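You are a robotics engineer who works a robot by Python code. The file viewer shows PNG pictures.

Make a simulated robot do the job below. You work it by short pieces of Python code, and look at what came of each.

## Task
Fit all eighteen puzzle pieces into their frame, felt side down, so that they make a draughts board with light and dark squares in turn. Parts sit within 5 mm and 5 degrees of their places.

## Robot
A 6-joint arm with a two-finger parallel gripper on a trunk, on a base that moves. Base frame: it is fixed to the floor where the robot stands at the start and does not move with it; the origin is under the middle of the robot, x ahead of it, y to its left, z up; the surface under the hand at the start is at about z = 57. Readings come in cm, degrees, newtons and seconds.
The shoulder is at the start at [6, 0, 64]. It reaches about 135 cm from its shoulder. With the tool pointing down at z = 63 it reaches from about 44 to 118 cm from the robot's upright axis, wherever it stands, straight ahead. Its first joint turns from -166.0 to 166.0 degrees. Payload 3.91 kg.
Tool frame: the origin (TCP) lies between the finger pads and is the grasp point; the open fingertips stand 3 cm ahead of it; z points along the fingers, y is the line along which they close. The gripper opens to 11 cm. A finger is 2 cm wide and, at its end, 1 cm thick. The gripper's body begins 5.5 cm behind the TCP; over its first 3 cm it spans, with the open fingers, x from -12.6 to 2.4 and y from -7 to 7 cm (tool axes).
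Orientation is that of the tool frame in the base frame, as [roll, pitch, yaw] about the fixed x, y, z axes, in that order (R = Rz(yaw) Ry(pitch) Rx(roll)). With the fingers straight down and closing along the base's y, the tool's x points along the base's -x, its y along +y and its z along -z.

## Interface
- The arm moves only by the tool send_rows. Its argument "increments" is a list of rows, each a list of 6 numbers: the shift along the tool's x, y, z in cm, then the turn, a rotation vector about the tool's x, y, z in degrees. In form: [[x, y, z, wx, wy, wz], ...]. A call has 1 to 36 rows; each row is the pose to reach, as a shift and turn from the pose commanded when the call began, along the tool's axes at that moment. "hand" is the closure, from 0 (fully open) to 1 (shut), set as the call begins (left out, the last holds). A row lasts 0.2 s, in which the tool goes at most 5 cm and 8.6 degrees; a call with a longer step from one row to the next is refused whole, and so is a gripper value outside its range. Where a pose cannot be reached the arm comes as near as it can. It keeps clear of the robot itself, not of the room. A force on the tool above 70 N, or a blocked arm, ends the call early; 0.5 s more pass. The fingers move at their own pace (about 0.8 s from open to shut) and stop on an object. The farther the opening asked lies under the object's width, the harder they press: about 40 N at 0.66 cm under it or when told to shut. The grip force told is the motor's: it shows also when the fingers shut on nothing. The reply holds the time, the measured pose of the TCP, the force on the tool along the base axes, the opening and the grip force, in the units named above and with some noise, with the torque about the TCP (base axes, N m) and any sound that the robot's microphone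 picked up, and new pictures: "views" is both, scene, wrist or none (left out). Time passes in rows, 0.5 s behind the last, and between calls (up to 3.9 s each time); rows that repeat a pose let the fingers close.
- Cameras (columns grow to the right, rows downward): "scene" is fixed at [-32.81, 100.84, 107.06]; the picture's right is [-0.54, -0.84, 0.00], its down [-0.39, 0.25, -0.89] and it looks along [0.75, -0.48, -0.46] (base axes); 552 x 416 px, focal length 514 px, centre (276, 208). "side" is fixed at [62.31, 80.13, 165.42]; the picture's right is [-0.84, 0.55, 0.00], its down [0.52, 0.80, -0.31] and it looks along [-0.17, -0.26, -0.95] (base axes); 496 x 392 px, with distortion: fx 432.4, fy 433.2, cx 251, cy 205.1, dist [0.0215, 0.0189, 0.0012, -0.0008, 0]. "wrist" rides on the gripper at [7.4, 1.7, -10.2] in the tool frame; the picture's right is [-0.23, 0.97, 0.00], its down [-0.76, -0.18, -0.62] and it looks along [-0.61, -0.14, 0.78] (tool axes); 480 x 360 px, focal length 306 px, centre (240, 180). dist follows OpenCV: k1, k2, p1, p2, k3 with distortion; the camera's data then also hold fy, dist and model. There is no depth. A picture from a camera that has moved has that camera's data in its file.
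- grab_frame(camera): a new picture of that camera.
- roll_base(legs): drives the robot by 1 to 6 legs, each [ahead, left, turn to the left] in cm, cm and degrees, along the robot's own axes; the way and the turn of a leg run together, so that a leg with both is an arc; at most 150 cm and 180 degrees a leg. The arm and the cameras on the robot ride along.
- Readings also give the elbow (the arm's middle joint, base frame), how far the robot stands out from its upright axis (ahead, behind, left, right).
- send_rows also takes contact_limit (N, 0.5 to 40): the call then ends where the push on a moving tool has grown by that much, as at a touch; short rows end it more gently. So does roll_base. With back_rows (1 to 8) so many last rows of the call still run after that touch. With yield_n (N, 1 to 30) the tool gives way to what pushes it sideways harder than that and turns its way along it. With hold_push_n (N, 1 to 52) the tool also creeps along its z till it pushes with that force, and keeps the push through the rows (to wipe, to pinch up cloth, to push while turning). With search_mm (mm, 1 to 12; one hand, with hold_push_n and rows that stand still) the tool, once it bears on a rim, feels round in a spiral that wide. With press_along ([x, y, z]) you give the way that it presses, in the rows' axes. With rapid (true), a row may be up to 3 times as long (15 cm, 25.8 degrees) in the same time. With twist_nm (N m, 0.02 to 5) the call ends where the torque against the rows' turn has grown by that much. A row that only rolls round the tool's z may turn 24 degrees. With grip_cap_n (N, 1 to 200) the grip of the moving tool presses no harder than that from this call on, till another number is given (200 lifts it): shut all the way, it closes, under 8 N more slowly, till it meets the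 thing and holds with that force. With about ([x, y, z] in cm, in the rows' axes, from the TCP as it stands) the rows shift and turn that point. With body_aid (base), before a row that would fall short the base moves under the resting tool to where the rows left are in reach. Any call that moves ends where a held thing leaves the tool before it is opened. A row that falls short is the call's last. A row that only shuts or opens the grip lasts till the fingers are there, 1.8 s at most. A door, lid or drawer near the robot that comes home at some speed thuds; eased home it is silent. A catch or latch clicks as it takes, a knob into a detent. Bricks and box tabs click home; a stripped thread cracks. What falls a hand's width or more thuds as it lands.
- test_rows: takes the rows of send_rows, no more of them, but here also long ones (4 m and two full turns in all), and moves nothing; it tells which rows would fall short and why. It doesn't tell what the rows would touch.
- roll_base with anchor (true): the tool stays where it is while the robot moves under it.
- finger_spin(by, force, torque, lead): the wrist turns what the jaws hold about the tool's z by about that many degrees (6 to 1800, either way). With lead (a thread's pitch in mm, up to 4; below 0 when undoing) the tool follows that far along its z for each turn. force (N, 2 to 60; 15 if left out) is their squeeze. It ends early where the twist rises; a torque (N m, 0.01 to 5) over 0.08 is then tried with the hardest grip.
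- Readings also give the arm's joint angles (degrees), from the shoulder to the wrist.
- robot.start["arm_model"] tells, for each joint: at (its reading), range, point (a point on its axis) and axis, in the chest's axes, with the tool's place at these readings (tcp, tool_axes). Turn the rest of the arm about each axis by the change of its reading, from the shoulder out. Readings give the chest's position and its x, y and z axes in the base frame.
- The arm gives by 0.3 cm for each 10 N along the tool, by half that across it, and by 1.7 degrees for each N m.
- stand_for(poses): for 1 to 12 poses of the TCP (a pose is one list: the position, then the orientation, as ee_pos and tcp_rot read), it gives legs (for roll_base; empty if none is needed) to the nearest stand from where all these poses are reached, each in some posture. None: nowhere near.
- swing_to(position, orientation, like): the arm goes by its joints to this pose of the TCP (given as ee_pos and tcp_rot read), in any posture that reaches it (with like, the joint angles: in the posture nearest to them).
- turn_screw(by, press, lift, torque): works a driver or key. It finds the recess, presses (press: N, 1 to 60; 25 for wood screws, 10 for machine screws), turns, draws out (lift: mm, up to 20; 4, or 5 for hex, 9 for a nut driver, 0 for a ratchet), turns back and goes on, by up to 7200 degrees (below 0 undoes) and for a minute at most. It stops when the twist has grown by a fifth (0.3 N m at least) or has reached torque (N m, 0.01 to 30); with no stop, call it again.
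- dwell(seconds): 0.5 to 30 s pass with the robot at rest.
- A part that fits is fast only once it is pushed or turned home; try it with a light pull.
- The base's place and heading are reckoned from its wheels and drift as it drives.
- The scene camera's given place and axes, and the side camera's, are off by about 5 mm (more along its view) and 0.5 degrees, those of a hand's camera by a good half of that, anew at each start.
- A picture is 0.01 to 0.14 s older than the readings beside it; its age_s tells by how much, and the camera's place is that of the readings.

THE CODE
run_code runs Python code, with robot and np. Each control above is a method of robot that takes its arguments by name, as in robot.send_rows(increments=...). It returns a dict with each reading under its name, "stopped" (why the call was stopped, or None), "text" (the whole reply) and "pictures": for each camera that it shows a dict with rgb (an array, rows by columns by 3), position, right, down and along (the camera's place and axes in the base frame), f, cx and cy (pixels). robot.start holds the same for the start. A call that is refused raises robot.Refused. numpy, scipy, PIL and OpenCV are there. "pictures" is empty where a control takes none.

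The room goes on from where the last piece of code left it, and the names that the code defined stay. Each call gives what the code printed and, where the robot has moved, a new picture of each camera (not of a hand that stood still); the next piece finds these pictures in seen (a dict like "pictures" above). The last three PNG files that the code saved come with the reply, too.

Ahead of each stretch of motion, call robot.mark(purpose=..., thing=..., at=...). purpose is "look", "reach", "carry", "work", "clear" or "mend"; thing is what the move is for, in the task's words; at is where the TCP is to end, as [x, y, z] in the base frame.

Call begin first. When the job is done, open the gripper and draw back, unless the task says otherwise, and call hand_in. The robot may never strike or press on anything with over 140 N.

Request:
begin()

```text
The code runs in /workdir/runs/start0.
clock: 0.0
ee_pos: [40.98, 43.61, 84.25]
tcp_rot: [-179.9, -0.1, 180.0]
ft_force: [0.5, 0.1, -0.1]
ft_torque: [-0.02, 0.01, 0.02]
grip_width: 10.98
finger_force: 0.0
joint angles: [-51.4, -0.7, 0.0, 115.1, 0.0, 65.5, 51.4]
elbow: [8.61, 2.96, 123.46]
robot x, y, heading: [-0.06, 0.13, 0.0]
stands out: [53.7, 30.5, 50.7, 30.5]
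chest position: [6.15, 0.07, 63.89]
chest axes: [[1.0, 0.0, -0.0022], [0.0, 1.0, -0.0015], [0.0022, 0.0015, 1.0]]
at 0 s; pictures: scene, wrist, side
```

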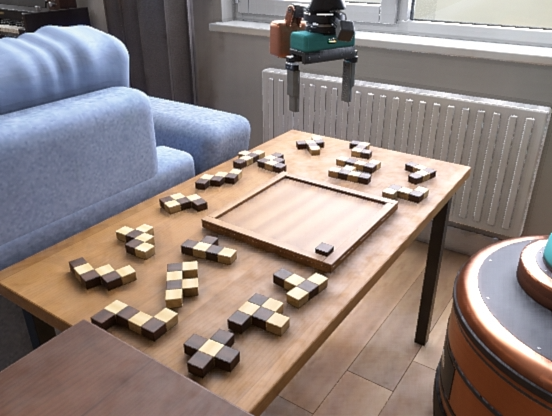

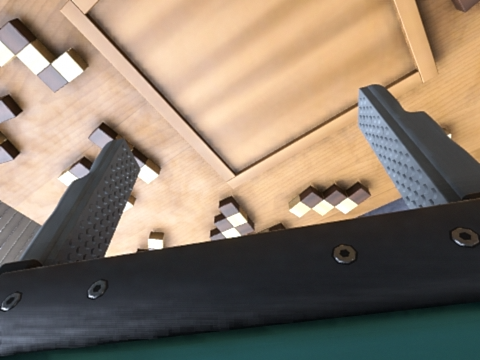

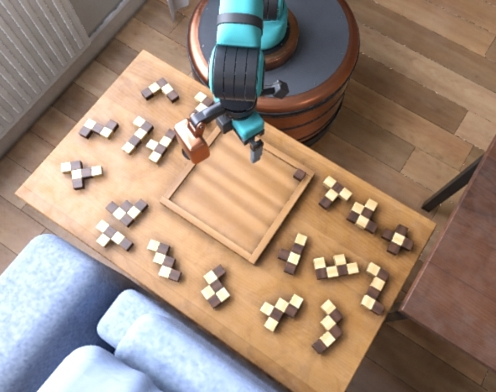

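```python
import cv2, json
from PIL import Image
print(robot.start.keys())
for k,v in robot.start.items():
    if k not in ('pictures',): print(k, v)
for n,p in robot.start['pictures'].items():
    print(n, {k:(v if k!='rgb' else v.shape) for k,v in p.items()})
def save(name, rgb, s=1):
    im = Image.fromarray(np.asarray(rgb).astype(np.uint8))
    if s!=1: im = im.resize((int(im.width*s), int(im.height*s)), Image.LANCZOS)
    im.save(name)
P=robot.start['pictures']
save('side0.png',P['side']['rgb'],3)
save('scene0.png',P['scene']['rgb'],3)
save('wrist0.png',P['wrist']['rgb'],3)
```

```text
dict_keys(['stopped', 'text', 'clock', 'ee_pos', 'tcp_rot', 'ft_force', 'ft_torque', 'grip_width', 'finger_force', 'joint angles', 'elbow', 'robot x, y, heading', 'stands out', 'chest position', 'chest axes', 'pictures', 'arm_model'])
stopped None
text clock: 0.0
ee_pos: [40.98, 43.61, 84.25]
tcp_rot: [-179.9, -0.1, 180.0]
ft_force: [0.5, 0.1, -0.1]
ft_torque: [-0.02, 0.01, 0.02]
grip_width: 10.98
finger_force: 0.0
joint angles: [-51.4, -0.7, 0.0, 115.1, 0.0, 65.5, 51.4]
elbow: [8.61, 2.96, 123.46]
robot x, y, heading: [-0.06, 0.13, 0.0]
stands out: [53.7, 30.5, 50.7, 30.5]
chest position: [6.15, 0.07, 63.89]
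chest axes: [[1.0, 0.0, -0.0022], [0.0, 1.0, -0.0015], [0.0022, 0.0015, 1.0]]
clock 0.0
ee_pos [40.98, 43.61, 84.25]
tcp_rot [-179.9, -0.1, 180.0]
ft_force [0.5, 0.1, -0.1]
ft_torque [-0.02, 0.01, 0.02]
grip_width 10.98
finger_force 0.0
joint angles [-51.4, -0.7, 0.0, 115.1, 0.0, 65.5, 51.4]
elbow [8.61, 2.96, 123.46]
robot x, y, heading [-0.06, 0.13, 0.0]
stands out [53.7, 30.5, 50.7, 30.5]
chest position [6.15, 0.07, 63.89]
chest axes [[1.0, 0.0, -0.0022], [0.0, 1.0, -0.0015], [0.0022, 0.0015, 1.0]]
arm_model {'at': [-51.41, -0.65, 0.0, 115.08, -0.04, 65.51, 51.42], 'range': [[-164.0, 164.0], [-84.0, 118.0], [0.0, 0.0], [2.0, 147.0], [-164.0, 164.0], [-115.0, 115.0], [-172.0, 172.0]], 'point': [[-0.11, -0.07, -14.93], [-0.14, -0.1, 0.07], [-0.3, -0.28, 17.85], [2.2, 2.9, 59.4], [13.34, 16.86, 56.42], [34.51, 43.36, 41.12], [34.53, 43.38, 34.12]], 'axis': [[0.0022, 0.0015, -1.0], [-0.7816, 0.6238, -0.0007], [0.0, 0.0, 0.0], [-0.7816, 0.6238, -0.0007], [0.5689, 0.7123, -0.4112], [-0.7818, 0.6236, -0.0014], [0.0034, 0.002, -1.0]], 'slides': [False, False, False, False, False, False, False], 'tcp': [34.58, 43.4, 20.62], 'tool_axes': [[-1.0, -0.0001, -0.0034], [-0.0001, 1.0, 0.002], [0.0034, 0.002, -1.0]]}
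scene {'position': array([-32.81, 100.84, 107.06]), 'right': array([-0.5372, -0.8434,  0.    ]), 'down': array([-0.3891,  0.2479, -0.8872]), 'along': array([ 0.7483, -0.4766, -0.4614]), 'f': 513.6, 'cx': 276.0, 'cy': 208.0, 'age_s': 0.107, 'rgb': (416, 552, 3)}
wrist {'position': array([33.64, 45.51, 94.5 ]), 'right': array([ 0.2265,  0.974 , -0.0028]), 'down': array([ 0.7622, -0.1754,  0.6231]), 'along': array([ 0.6064, -0.1433, -0.7821]), 'f': 306.3, 'cx': 240.0, 'cy': 180.0, 'age_s': 0.039, 'rgb': (360, 480, 3)}
side {'position': array([ 62.31,  80.13, 165.42]), 'right': array([-0.8378,  0.546 ,  0.    ]), 'down': array([ 0.5197,  0.7975, -0.3065]), 'along': array([-0.1674, -0.2568, -0.9519]), 'f': 432.4, 'cx': 251.0, 'cy': 205.1, 'fy': 433.2, 'dist': array([ 0.0215,  0.0189,  0.0012, -0.0008,  0.    ]), 'model': 'radial', 'age_s': 0.08, 'rgb': (392, 496, 3)}
at 0 s; pictures: side0.png, scene0.png, wrist0.png
```

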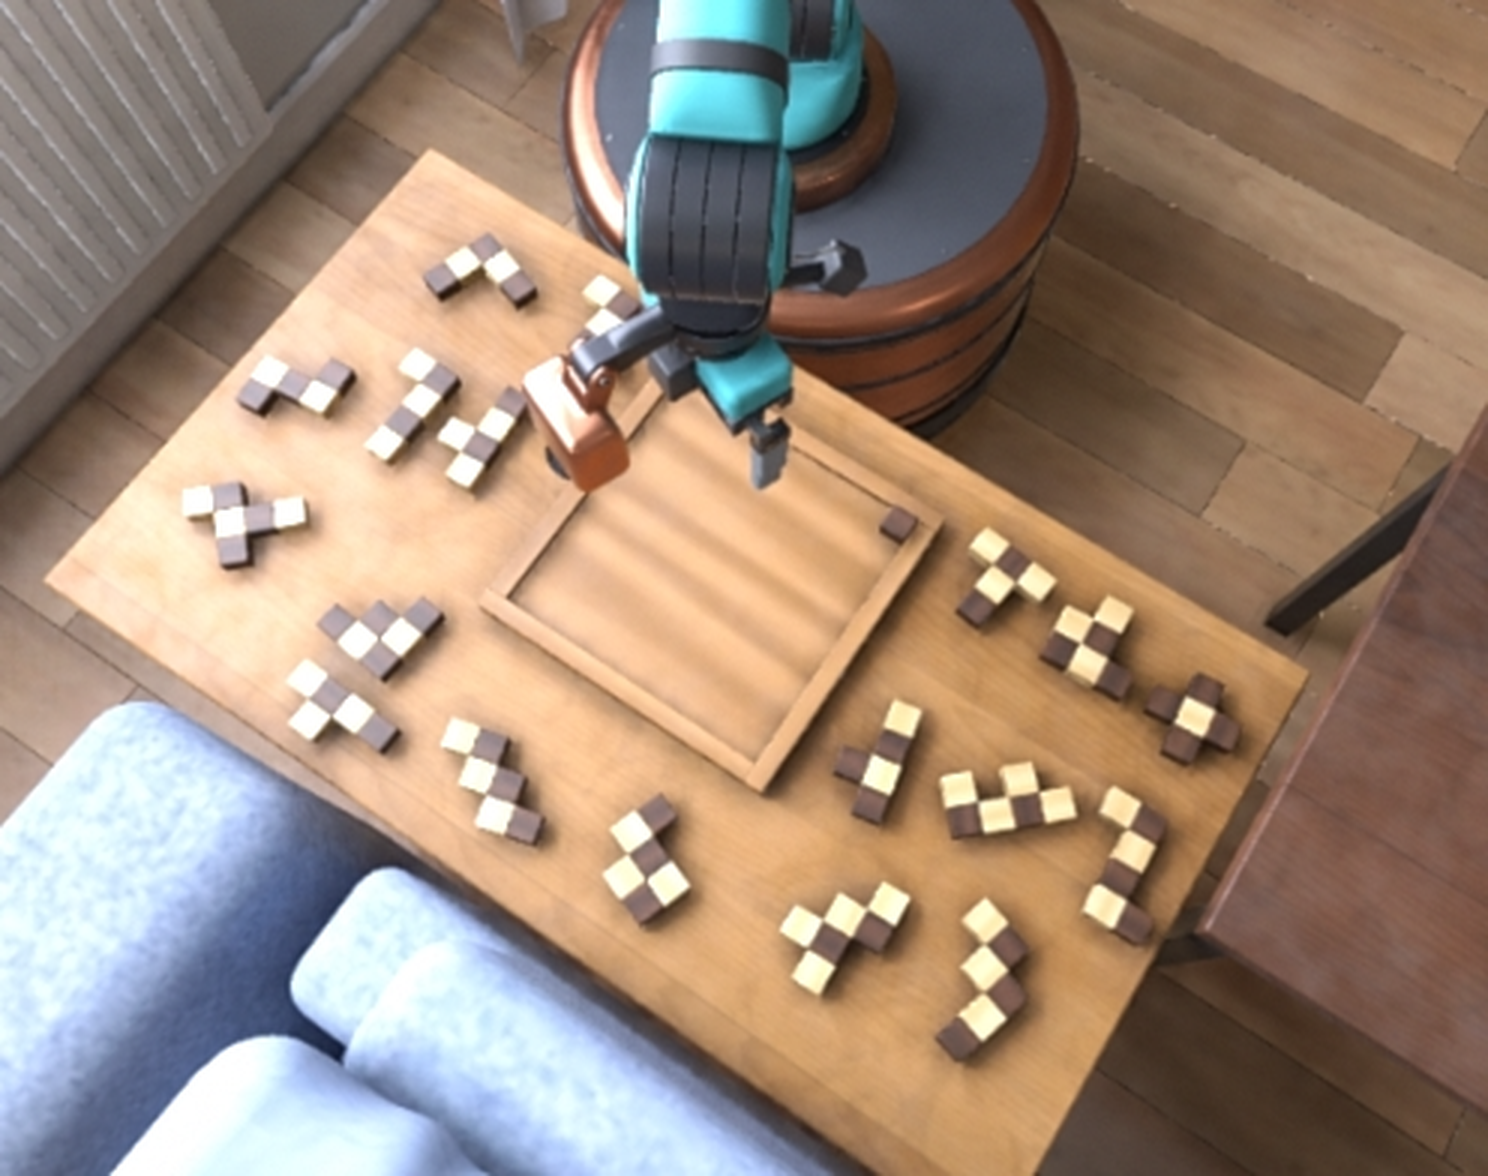

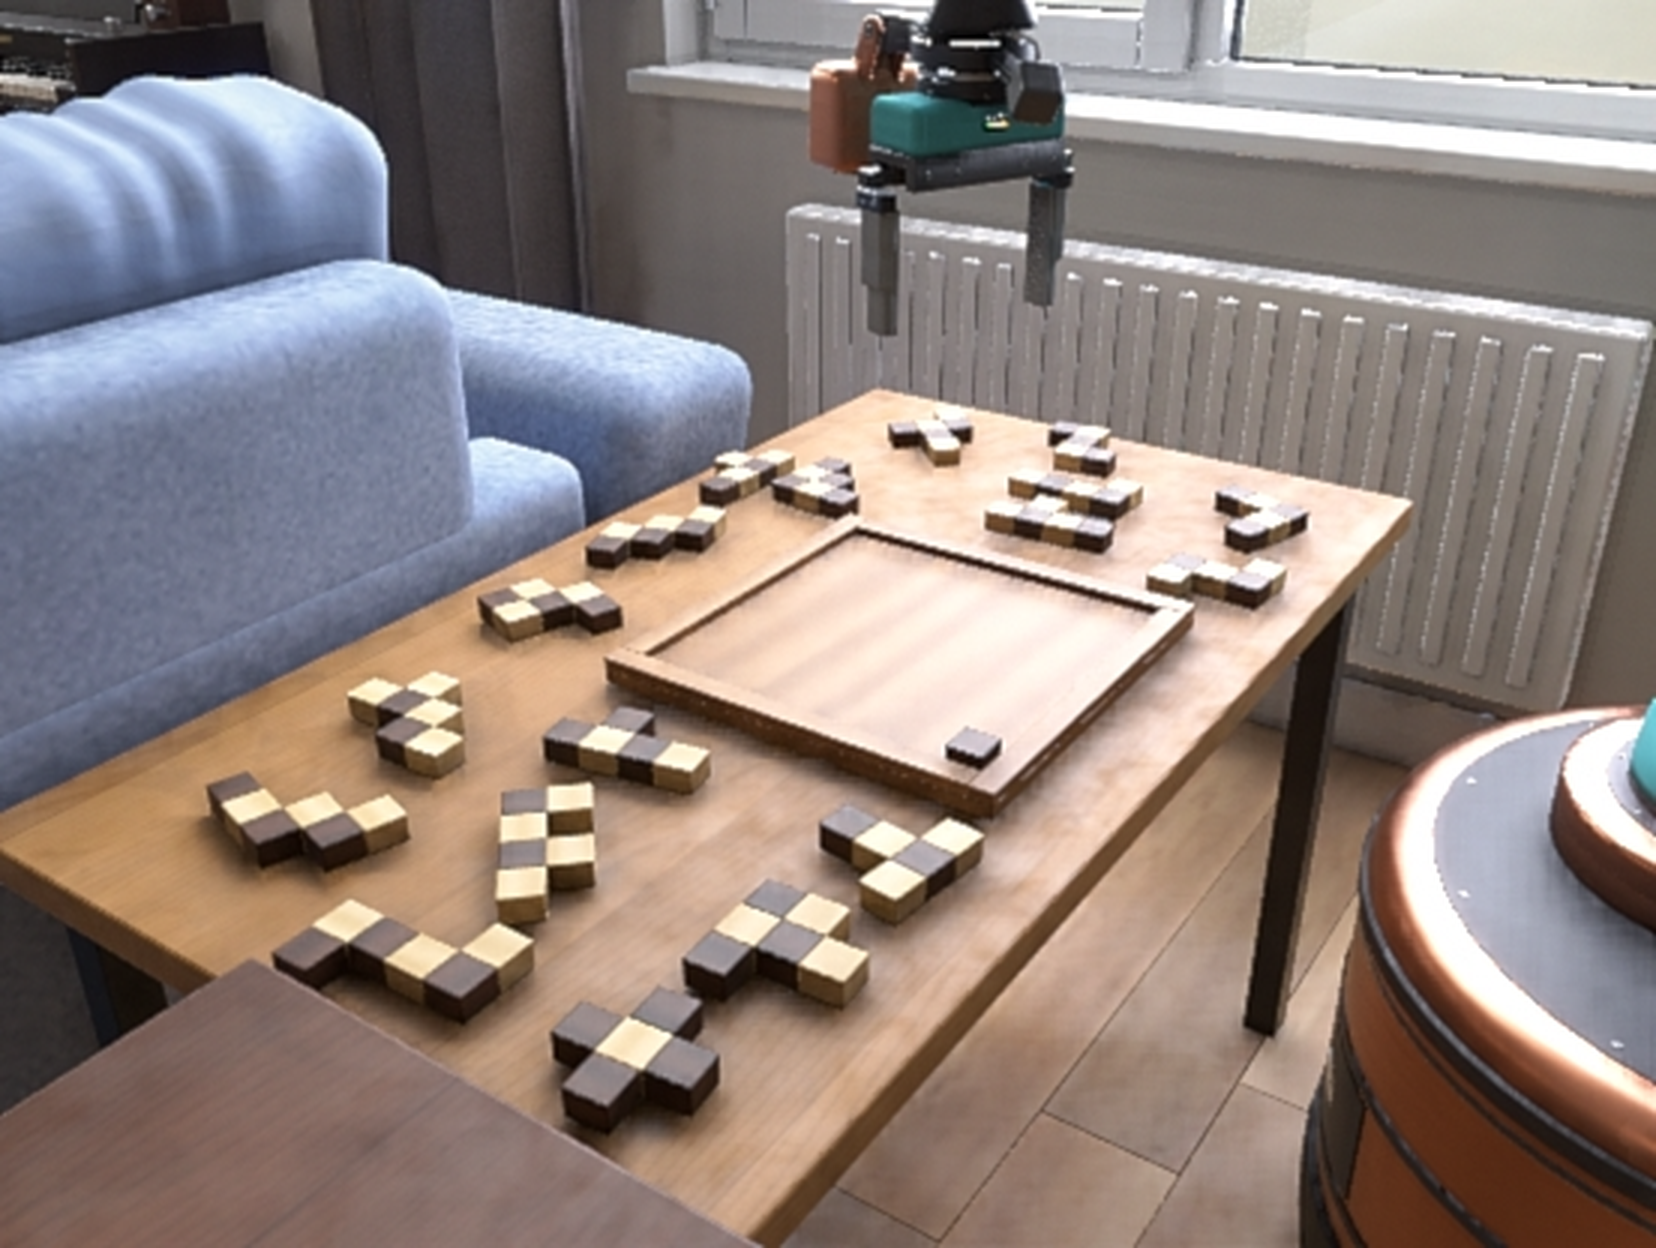

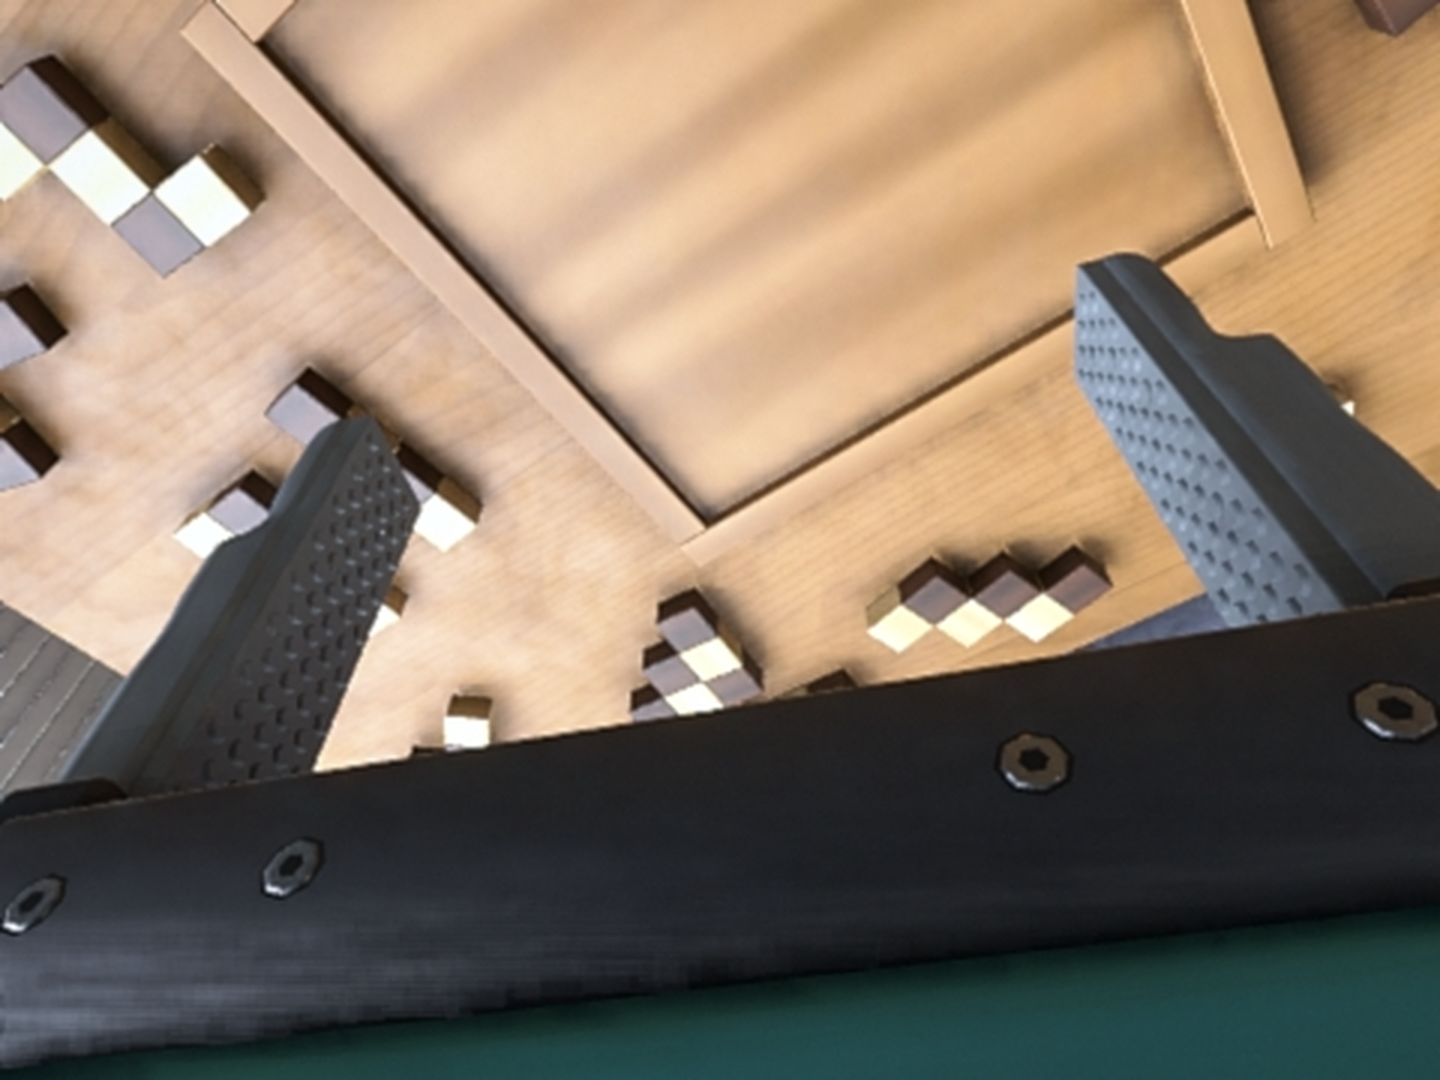

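```python
import time
r=robot.grab_frame(camera='side')
print(r.keys()); print(r.get('text'))
def grab(cam,n=1):
    acc=[];p=None
    for i in range(n):
        r=robot.grab_frame(camera=cam)
        p=r['pictures'][cam] if 'pictures' in r else r
        acc.append(p['rgb'].astype(np.float32))
    q=dict(p); q['rgb']=np.mean(acc,0); q['sd']=np.std(acc,0).mean()
    return q
t=time.time()
S0=grab('side',8); C0=grab('scene',8); W0=grab('wrist',8)
print(time.time()-t, S0['sd'],C0['sd'],W0['sd'])
def proj(cam,X):
    X=np.asarray(X,float); d=X-cam['position']
    z=d@cam['along']; x=(d@cam['right'])/z; y=(d@cam['down'])/z
    if 'dist' in cam:
        k1,k2,p1,p2,k3=cam['dist']; r2=x*x+y*y
        s=1+k1*r2+k2*r2*r2+k3*r2**3
        x,y=x*s+2*p1*x*y+p2*(r2+2*x*x), y*s+p1*(r2+2*y*y)+2*p2*x*y
    return np.stack([cam['cx']+cam['f']*x, cam['cy']+cam.get('fy',cam['f'])*y],-1)
def ray(cam,uv):
    uv=np.asarray(uv,float)
    x=(uv[...,0]-cam['cx'])/cam['f']; y=(uv[...,1]-cam['cy'])/cam.get('fy',cam['f'])
    if 'dist' in cam:
        k1,k2,p1,p2,k3=cam['dist']; x0,y0=x.copy(),y.copy()
        for i in range(8):
            r2=x*x+y*y; s=1+k1*r2+k2*r2*r2+k3*r2**3
            x,y=(x0-(2*p1*x*y+p2*(r2+2*x*x)))/s,(y0-(p1*(r2+2*y*y)+2*p2*x*y))/s
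    return x[...,None]*cam['right']+y[...,None]*cam['down']+cam['along']
def onz(cam,uv,z):
    d=ray(cam,uv); t=(z-cam['position'][2])/d[...,2]
    return cam['position']+t[...,None]*d
def tri(obs):
    A=np.zeros((3,3));b=np.zeros(3)
    for cam,uv in obs:
        d=ray(cam,np.array(uv,float)); d/=np.linalg.norm(d); M=np.eye(3)-np.outer(d,d); A+=M;b+=M@cam['position']
    X=np.linalg.solve(A,b)
    return X,[np.round(proj(c,X)-uv,1) for c,uv in obs]
for a,b in [((898,521),(973,742)),((1193,716),(633,1042)),((945,521),(995,797)),((763,787),(607,659)),((481,600),(853,517)),((430,150),(1411,499)),((48,579),(877,390))]:
    print(tri([(S0,np.array(a)/3),(C0,np.array(b)/3)]))
```

```text
dict_keys(['stopped', 'text', 'taken', 'pictures'])
taken
10.853058099746704 0.71609885 0.68428034 6.5080185
(array([28.20533854, 51.36291526, 58.72172561]), [array([0.2, 1.4]), array([ 1.9, -0.7])])
(array([17.06617942, 79.2699527 , 57.74414867]), [array([0.4, 1.2]), array([ 2.2, -0.6])])
(array([24.18709583, 53.09419059, 57.59167095]), [array([0.1, 0.3]), array([ 0.5, -0.2])])
(array([50.99991543, 64.50184136, 57.62912568]), [array([0.4, 1.5]), array([ 1.9, -0.5])])
(array([62.68458324, 37.16062662, 57.31717839]), [array([0.3, 1.5]), array([ 1.6, -0.6])])
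(array([43.58345643, -7.7095318 , 55.5553527 ]), [array([0. , 1.2]), array([ 1.2, -0.7])])
(array([94.0565665 , 13.41455765, 54.73412335]), [array([0.3, 1.9]), array([ 1.5, -0.6])])
at 0 s; pictures: none, as the robot has not moved
```

```python
def ortho(cam,z,x0,x1,y0,y1,res=0.08,grid=None):
    # image: columns = +x, rows = -y (view from above)
    xs=np.arange(x0,x1,res); ys=np.arange(y1,y0,-res)
    X,Y=np.meshgrid(xs,ys); Pw=np.stack([X,Y,np.full_like(X,z)],-1)
    uv=proj(cam,Pw).astype(np.float32)
    im=cv2.remap(np.asarray(cam['rgb'],np.float32),uv[...,0],uv[...,1],cv2.INTER_CUBIC,borderMode=cv2.BORDER_CONSTANT)
    im=np.ascontiguousarray(np.clip(im,0,255).astype(np.uint8))
    if grid:
        for x in np.arange(np.ceil(x0/grid)*grid,x1,grid):
            c=int(round((x-x0)/res)); cv2.line(im,(c,0),(c,12),(255,0,0),1); cv2.putText(im,'%g'%x,(c+2,24),0,0.45,(255,0,0),1)
            for y in np.arange(np.ceil(y0/grid)*grid,y1,grid):
                cv2.drawMarker(im,(c,int(round((y1-y)/res))),(255,0,0),cv2.MARKER_CROSS,6,1)
        for y in np.arange(np.ceil(y0/grid)*grid,y1,grid):
            rr=int(round((y1-y)/res)); cv2.putText(im,'%g'%y,(2,rr+4),0,0.45,(255,0,0),1)
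    return im
save('o_side.png',ortho(S0,57.7,5,100,-12,112,0.08,10))
save('o_scene.png',ortho(C0,57.7,5,100,-12,112,0.08,10))
save('o_wrist.png',ortho(W0,57.7,5,100,-12,112,0.08,10))
```

```text
at 0 s; pictures: o_side.png, o_scene.png, o_wrist.png
```

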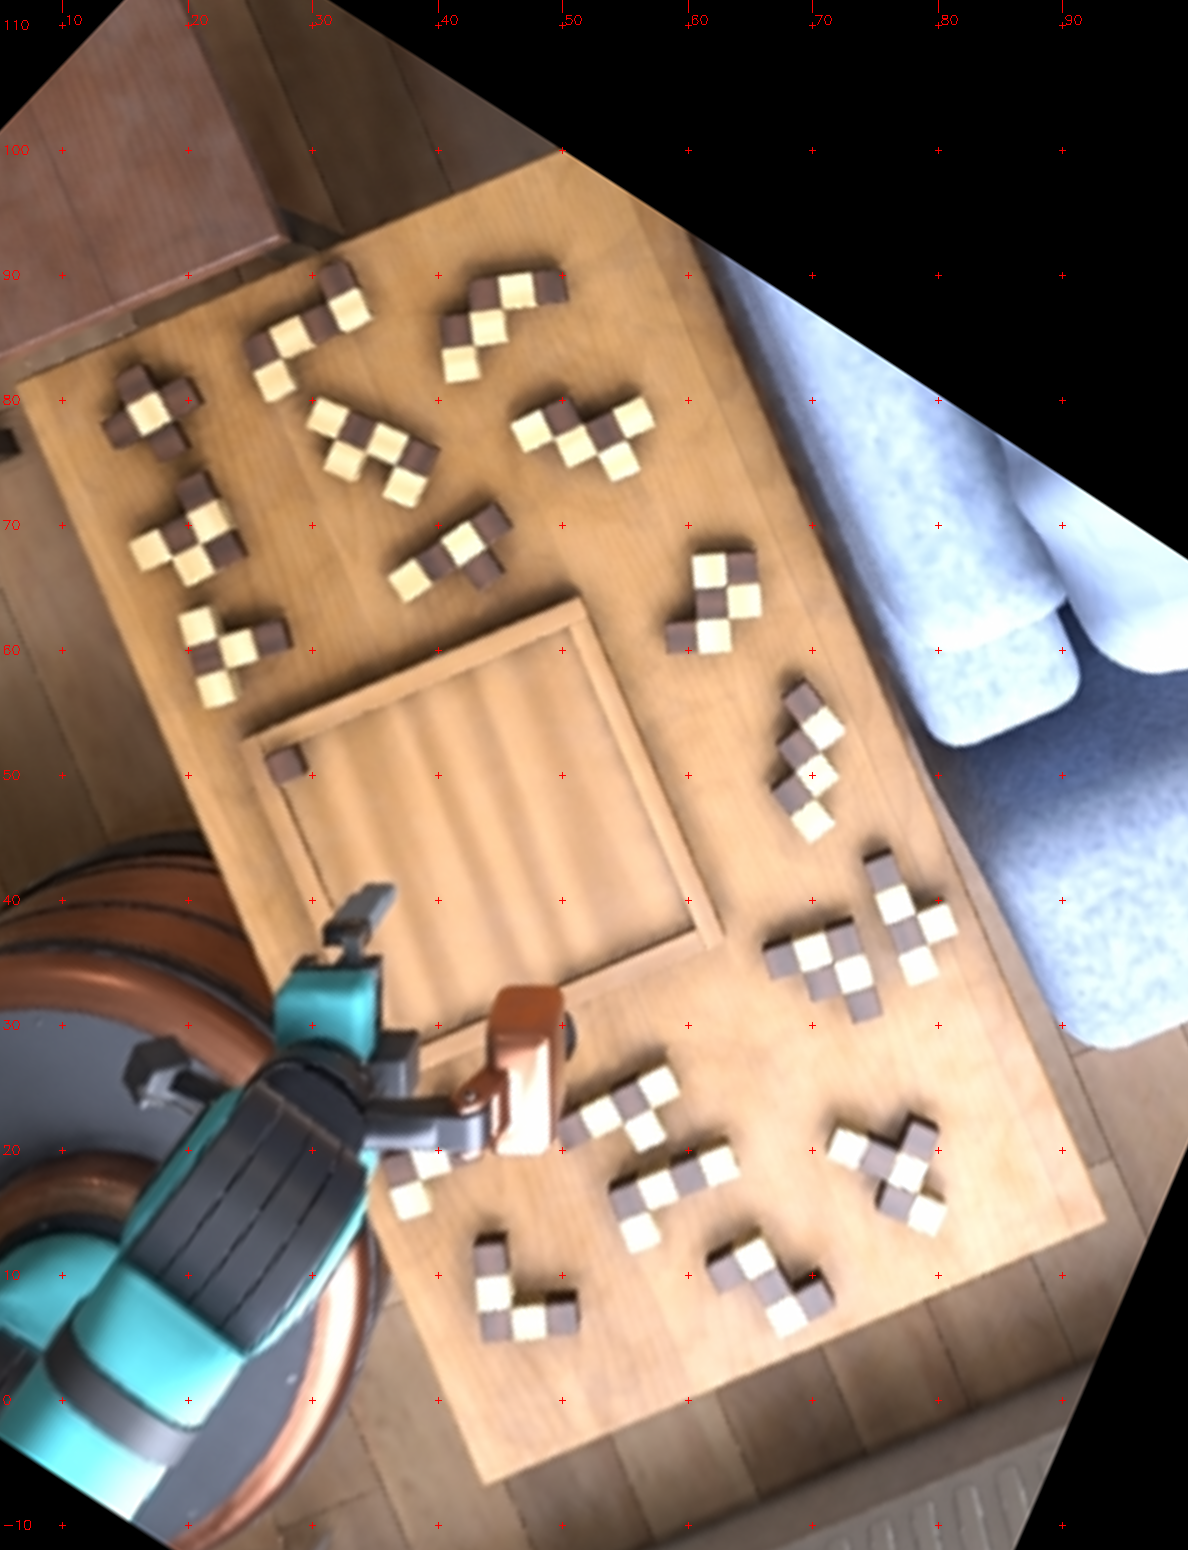

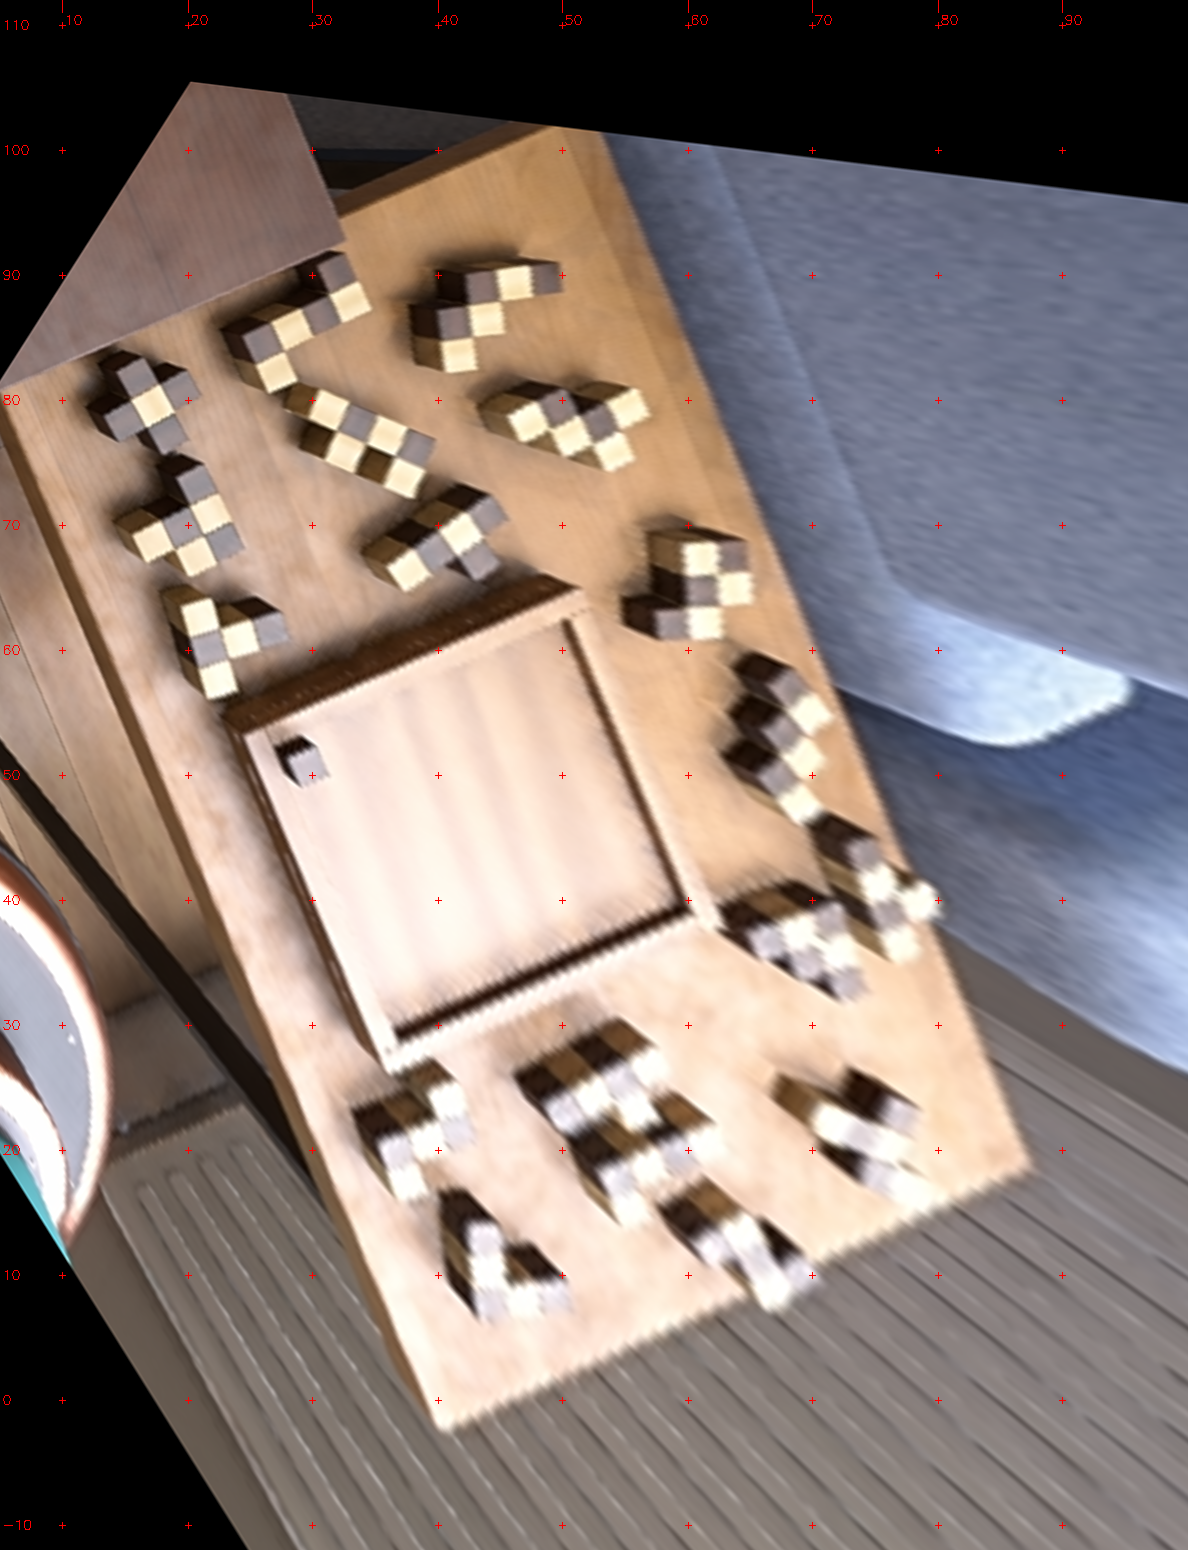

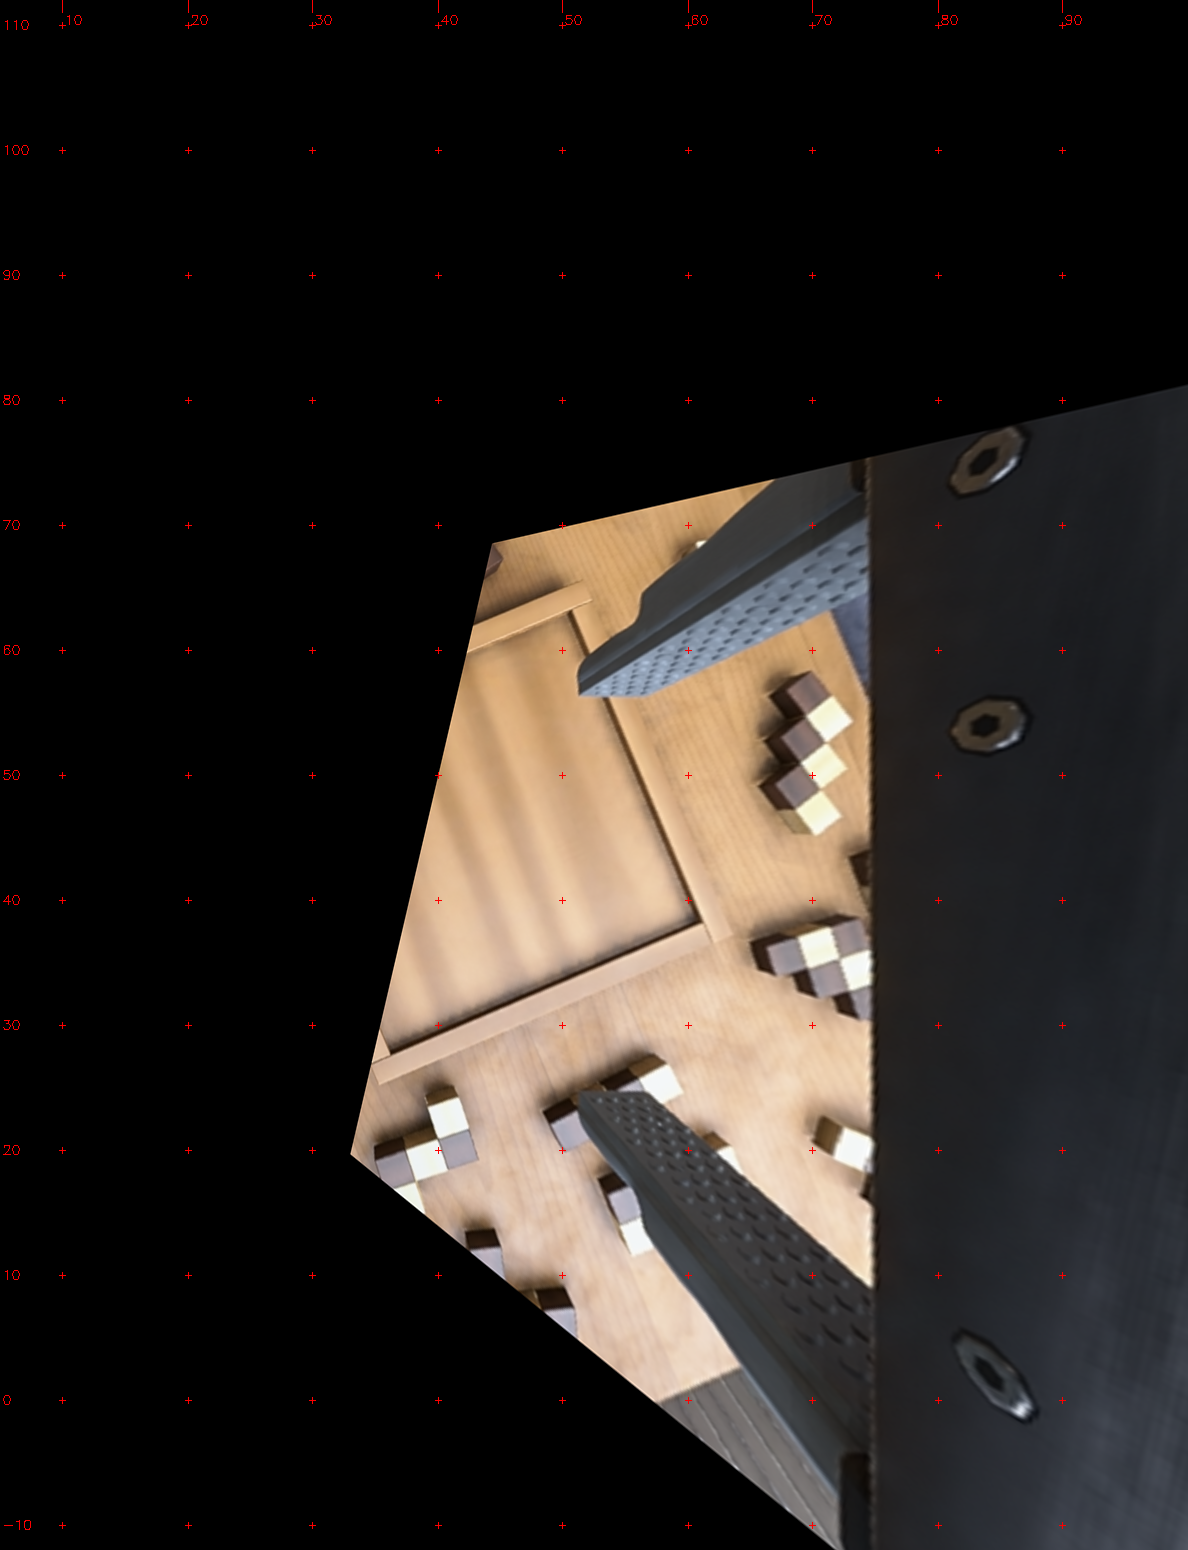

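```python
import os, sys
print(os.cpu_count())
# name: (origin xy of cell (0,0), angle, colour of (0,0) (1=dark), cells)
PD={
'A':((16.8,79.0),25,0,[(0,0),(1,0),(-1,0),(0,1),(0,-1)]),
'B':((21.7,70.5),26,0,[(0,0),(0,1),(0,-1),(-1,0),(-1,-1),(-2,0)]),
'C':((21.5,59.5),16,1,[(0,0),(0,1),(0,-1),(1,0),(2,0)]),
'D':((25.8,83.9),26,1,[(0,0),(0,-1),(1,0),(2,0),(3,0),(3,1)]),
'E':((31.2,78.8),-25,0,[(0,0),(1,0),(2,0),(3,0),(1,-1),(3,-1)]),
'F':((37.7,65.6),35,0,[(0,0),(1,0),(2,0),(3,0),(2,-1)]),
'G':((41.7,83.0),5,0,[(0,0),(0,1),(1,1),(1,2),(2,2),(3,2)]),
'H':((47.6,77.5),26,0,[(0,0),(1,0),(1,-1),(2,-1),(2,-2),(3,-1)]),
'I':((59.4,61.0),3,1,[(0,0),(1,0),(1,1),(1,2),(2,2),(2,1)]),
'J':((69.2,56.0),39,1,[(0,0),(0,-1),(-1,-1),(-1,-2),(-2,-2),(-2,-3)]),
'K':((75.5,42.3),21,1,[(0,0),(0,-1),(0,-2),(0,-3),(1,-2)]),
'L':((67.4,35.3),17,1,[(0,0),(1,0),(2,0),(1,-1),(2,-1),(2,-2)]),
'M':((72.7,20.4),-22,0,[(0,0),(1,0),(2,0),(2,1),(2,-1),(3,-1)]),
'N':((63.0,10.3),28,1,[(0,0),(1,0),(1,-1),(1,-2),(2,-2)]),
'O':((55.2,15.9),23,1,[(0,0),(0,-1),(1,0),(2,0),(3,0)]),
'P':((50.8,21.6),27,1,[(0,0),(1,0),(2,0),(3,0),(2,-1)]),
'Q':((44.6,6.0),5,1,[(0,0),(0,1),(0,2),(1,0),(2,0)]),
'R':((36.8,18.5),20,1,[(0,0),(0,-1),(1,0),(2,0),(2,1)]),
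}
names=list(PD)
def rotc(c,k):
    x,y=c
    for _ in range(k%4): x,y=-y,x
    return (x,y)
# board: i along u (22 deg), j along v ; fixed dark at (0,9)
def isdark(i,j): return (i+j)%2==1
places=[]
for n in names:
    _,_,c0,cells=PD[n]; seenp=set()
    for k in range(4):
        cs=[rotc(c,k) for c in cells]
        for i in range(10):
            for j in range(10):
                if isdark(i,j)!=bool(c0): continue
                cc=[(i+a,j+b) for a,b in cs]
                if all(0<=a<10 and 0<=b<10 and (a,b)!=(0,9) for a,b in cc):
                    fs=frozenset(cc)
                    if fs in seenp: continue
                    seenp.add(fs); places.append((n,k,i,j,cc))
print(len(places))
import shutil; print(shutil.which('gcc'),shutil.which('g++'),shutil.which('cc'))
try:
    import numba; print('numba')
except Exception as e: print(e)
import scipy; print(scipy.__version__, cv2.__version__, sys.version)
```

```text
2
1971
None None None
No module named 'numba'
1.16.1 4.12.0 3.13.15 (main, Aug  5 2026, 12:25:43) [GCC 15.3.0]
at 0 s; pictures: none, as the robot has not moved
```

```python
import random
NR=len(places)
cols={}
for r_,(n,k,i,j,cc) in enumerate(places):
    for c in [n]+cc: cols[c]=cols.get(c,0)|(1<<r_)
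colk=list(cols); cidx={c:i for i,c in enumerate(colk)}; colm=[cols[c] for c in colk]
rowcols=[frozenset(cidx[c] for c in [p[0]]+p[4]) for p in places]
ALL=(1<<NR)-1
keep=[]
for r_ in range(NR):
    m=0
    for c in rowcols[r_]: m|=colm[c]
    keep.append(ALL&~m)
def bits(m):
    o=[]
    while m:
        b=m&-m; o.append(b.bit_length()-1); m^=b
    return o
def choose(alive,cs):
    best=9999;bm=0
    for c in cs:
        m=colm[c]&alive; k=m.bit_count()
        if k<best:
            if k==0: return 0
            best=k;bm=m
    return bm
def knuth():
    alive=ALL; cs=frozenset(range(len(colk))); w=1; tot=1
    while cs:
        m=choose(alive,cs)
        if not m: return tot,0
        b=bits(m); w*=len(b); tot+=w; r_=random.choice(b); alive&=keep[r_]; cs=cs-rowcols[r_]
    return tot,w
t=time.time(); es=[knuth() for _ in range(30000)]
print(np.mean([e[0] for e in es]), np.mean([e[1] for e in es]), time.time()-t)
sols=[];cnt=0
class TO(Exception): pass
def dfs(alive,cs,path):
    global cnt
    cnt+=1
    if cnt&4095==0 and time.time()>tend: raise TO
    if not cs: sols.append(tuple(path)); return
    m=choose(alive,cs)
    if not m: return
    b=bits(m); random.shuffle(b)
    for r_ in b:
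        path.append(r_); dfs(alive&keep[r_],cs-rowcols[r_],path); path.pop()
tend=time.time()+30
try: dfs(ALL,frozenset(range(len(colk))),[])
except TO: print('timeout')
print(cnt,len(sols))
```

```text
236179.878 0.0 6.679320573806763
279562 1
at 0 s; pictures: none, as the robot has not moved
```

```python
SOL={places[r_][0]:places[r_] for r_ in sols[0]}
G=[['#']*10 for _ in range(10)]
for n,(nn,k,i,j,cc) in SOL.items():
    for a,b in cc: G[b][a]=n
for j in range(9,-1,-1): print(j,' '.join(G[j]))
print('  '+' '.join(map(str,range(10))))
for n in names:
    _,k,i,j,cc=SOL[n]; d=(22+90*k-PD[n][1]+180)%360-180
    print(n,k,(i,j),'turn',d)
import pickle
pickle.dump((PD,SOL),open('sol.pkl','wb'))
def crop(cam,u0,v0,u1,v1,s):
    a=np.clip(cam['rgb'][v0:v1,u0:u1],0,255).astype(np.uint8)
    return cv2.resize(a,None,fx=s,fy=s,interpolation=cv2.INTER_CUBIC)
save('c1.png',crop(C0,190,160,410,330,7))
save('c2.png',crop(W0,0,0,480,260,3.4))
save('c3.png',crop(S0,150,110,330,280,8))
```

```text
9 # B I I N N O O O O
8 B B I I I N O Q Q Q
7 B B B M I N N R R Q
6 C C C M E E E E R Q
5 K C M M M E D E R R
4 K C M D D D D L L L
3 K K J D G G G H L L
2 K J J G G A H H H L
1 J J F G A A A P H H
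0 J F F F F A P P P P
  0 1 2 3 4 5 6 7 8 9
A 0 (5, 1) turn -3
B 3 (1, 7) turn -94
C 3 (1, 6) turn -84
D 0 (3, 4) turn -4
E 0 (4, 6) turn 47
F 2 (4, 0) turn 167
G 0 (3, 1) turn 17
H 2 (9, 1) turn 176
I 1 (4, 7) turn 109
J 0 (2, 3) turn -17
K 0 (0, 5) turn 1
L 0 (7, 4) turn 5
M 3 (3, 7) turn -46
N 0 (4, 9) turn -6
O 0 (6, 9) turn -1
P 2 (9, 0) turn 175
Q 2 (9, 8) turn -163
R 1 (8, 5) turn 92
at 0 s; pictures: c1.png, c2.png, c3.png
```

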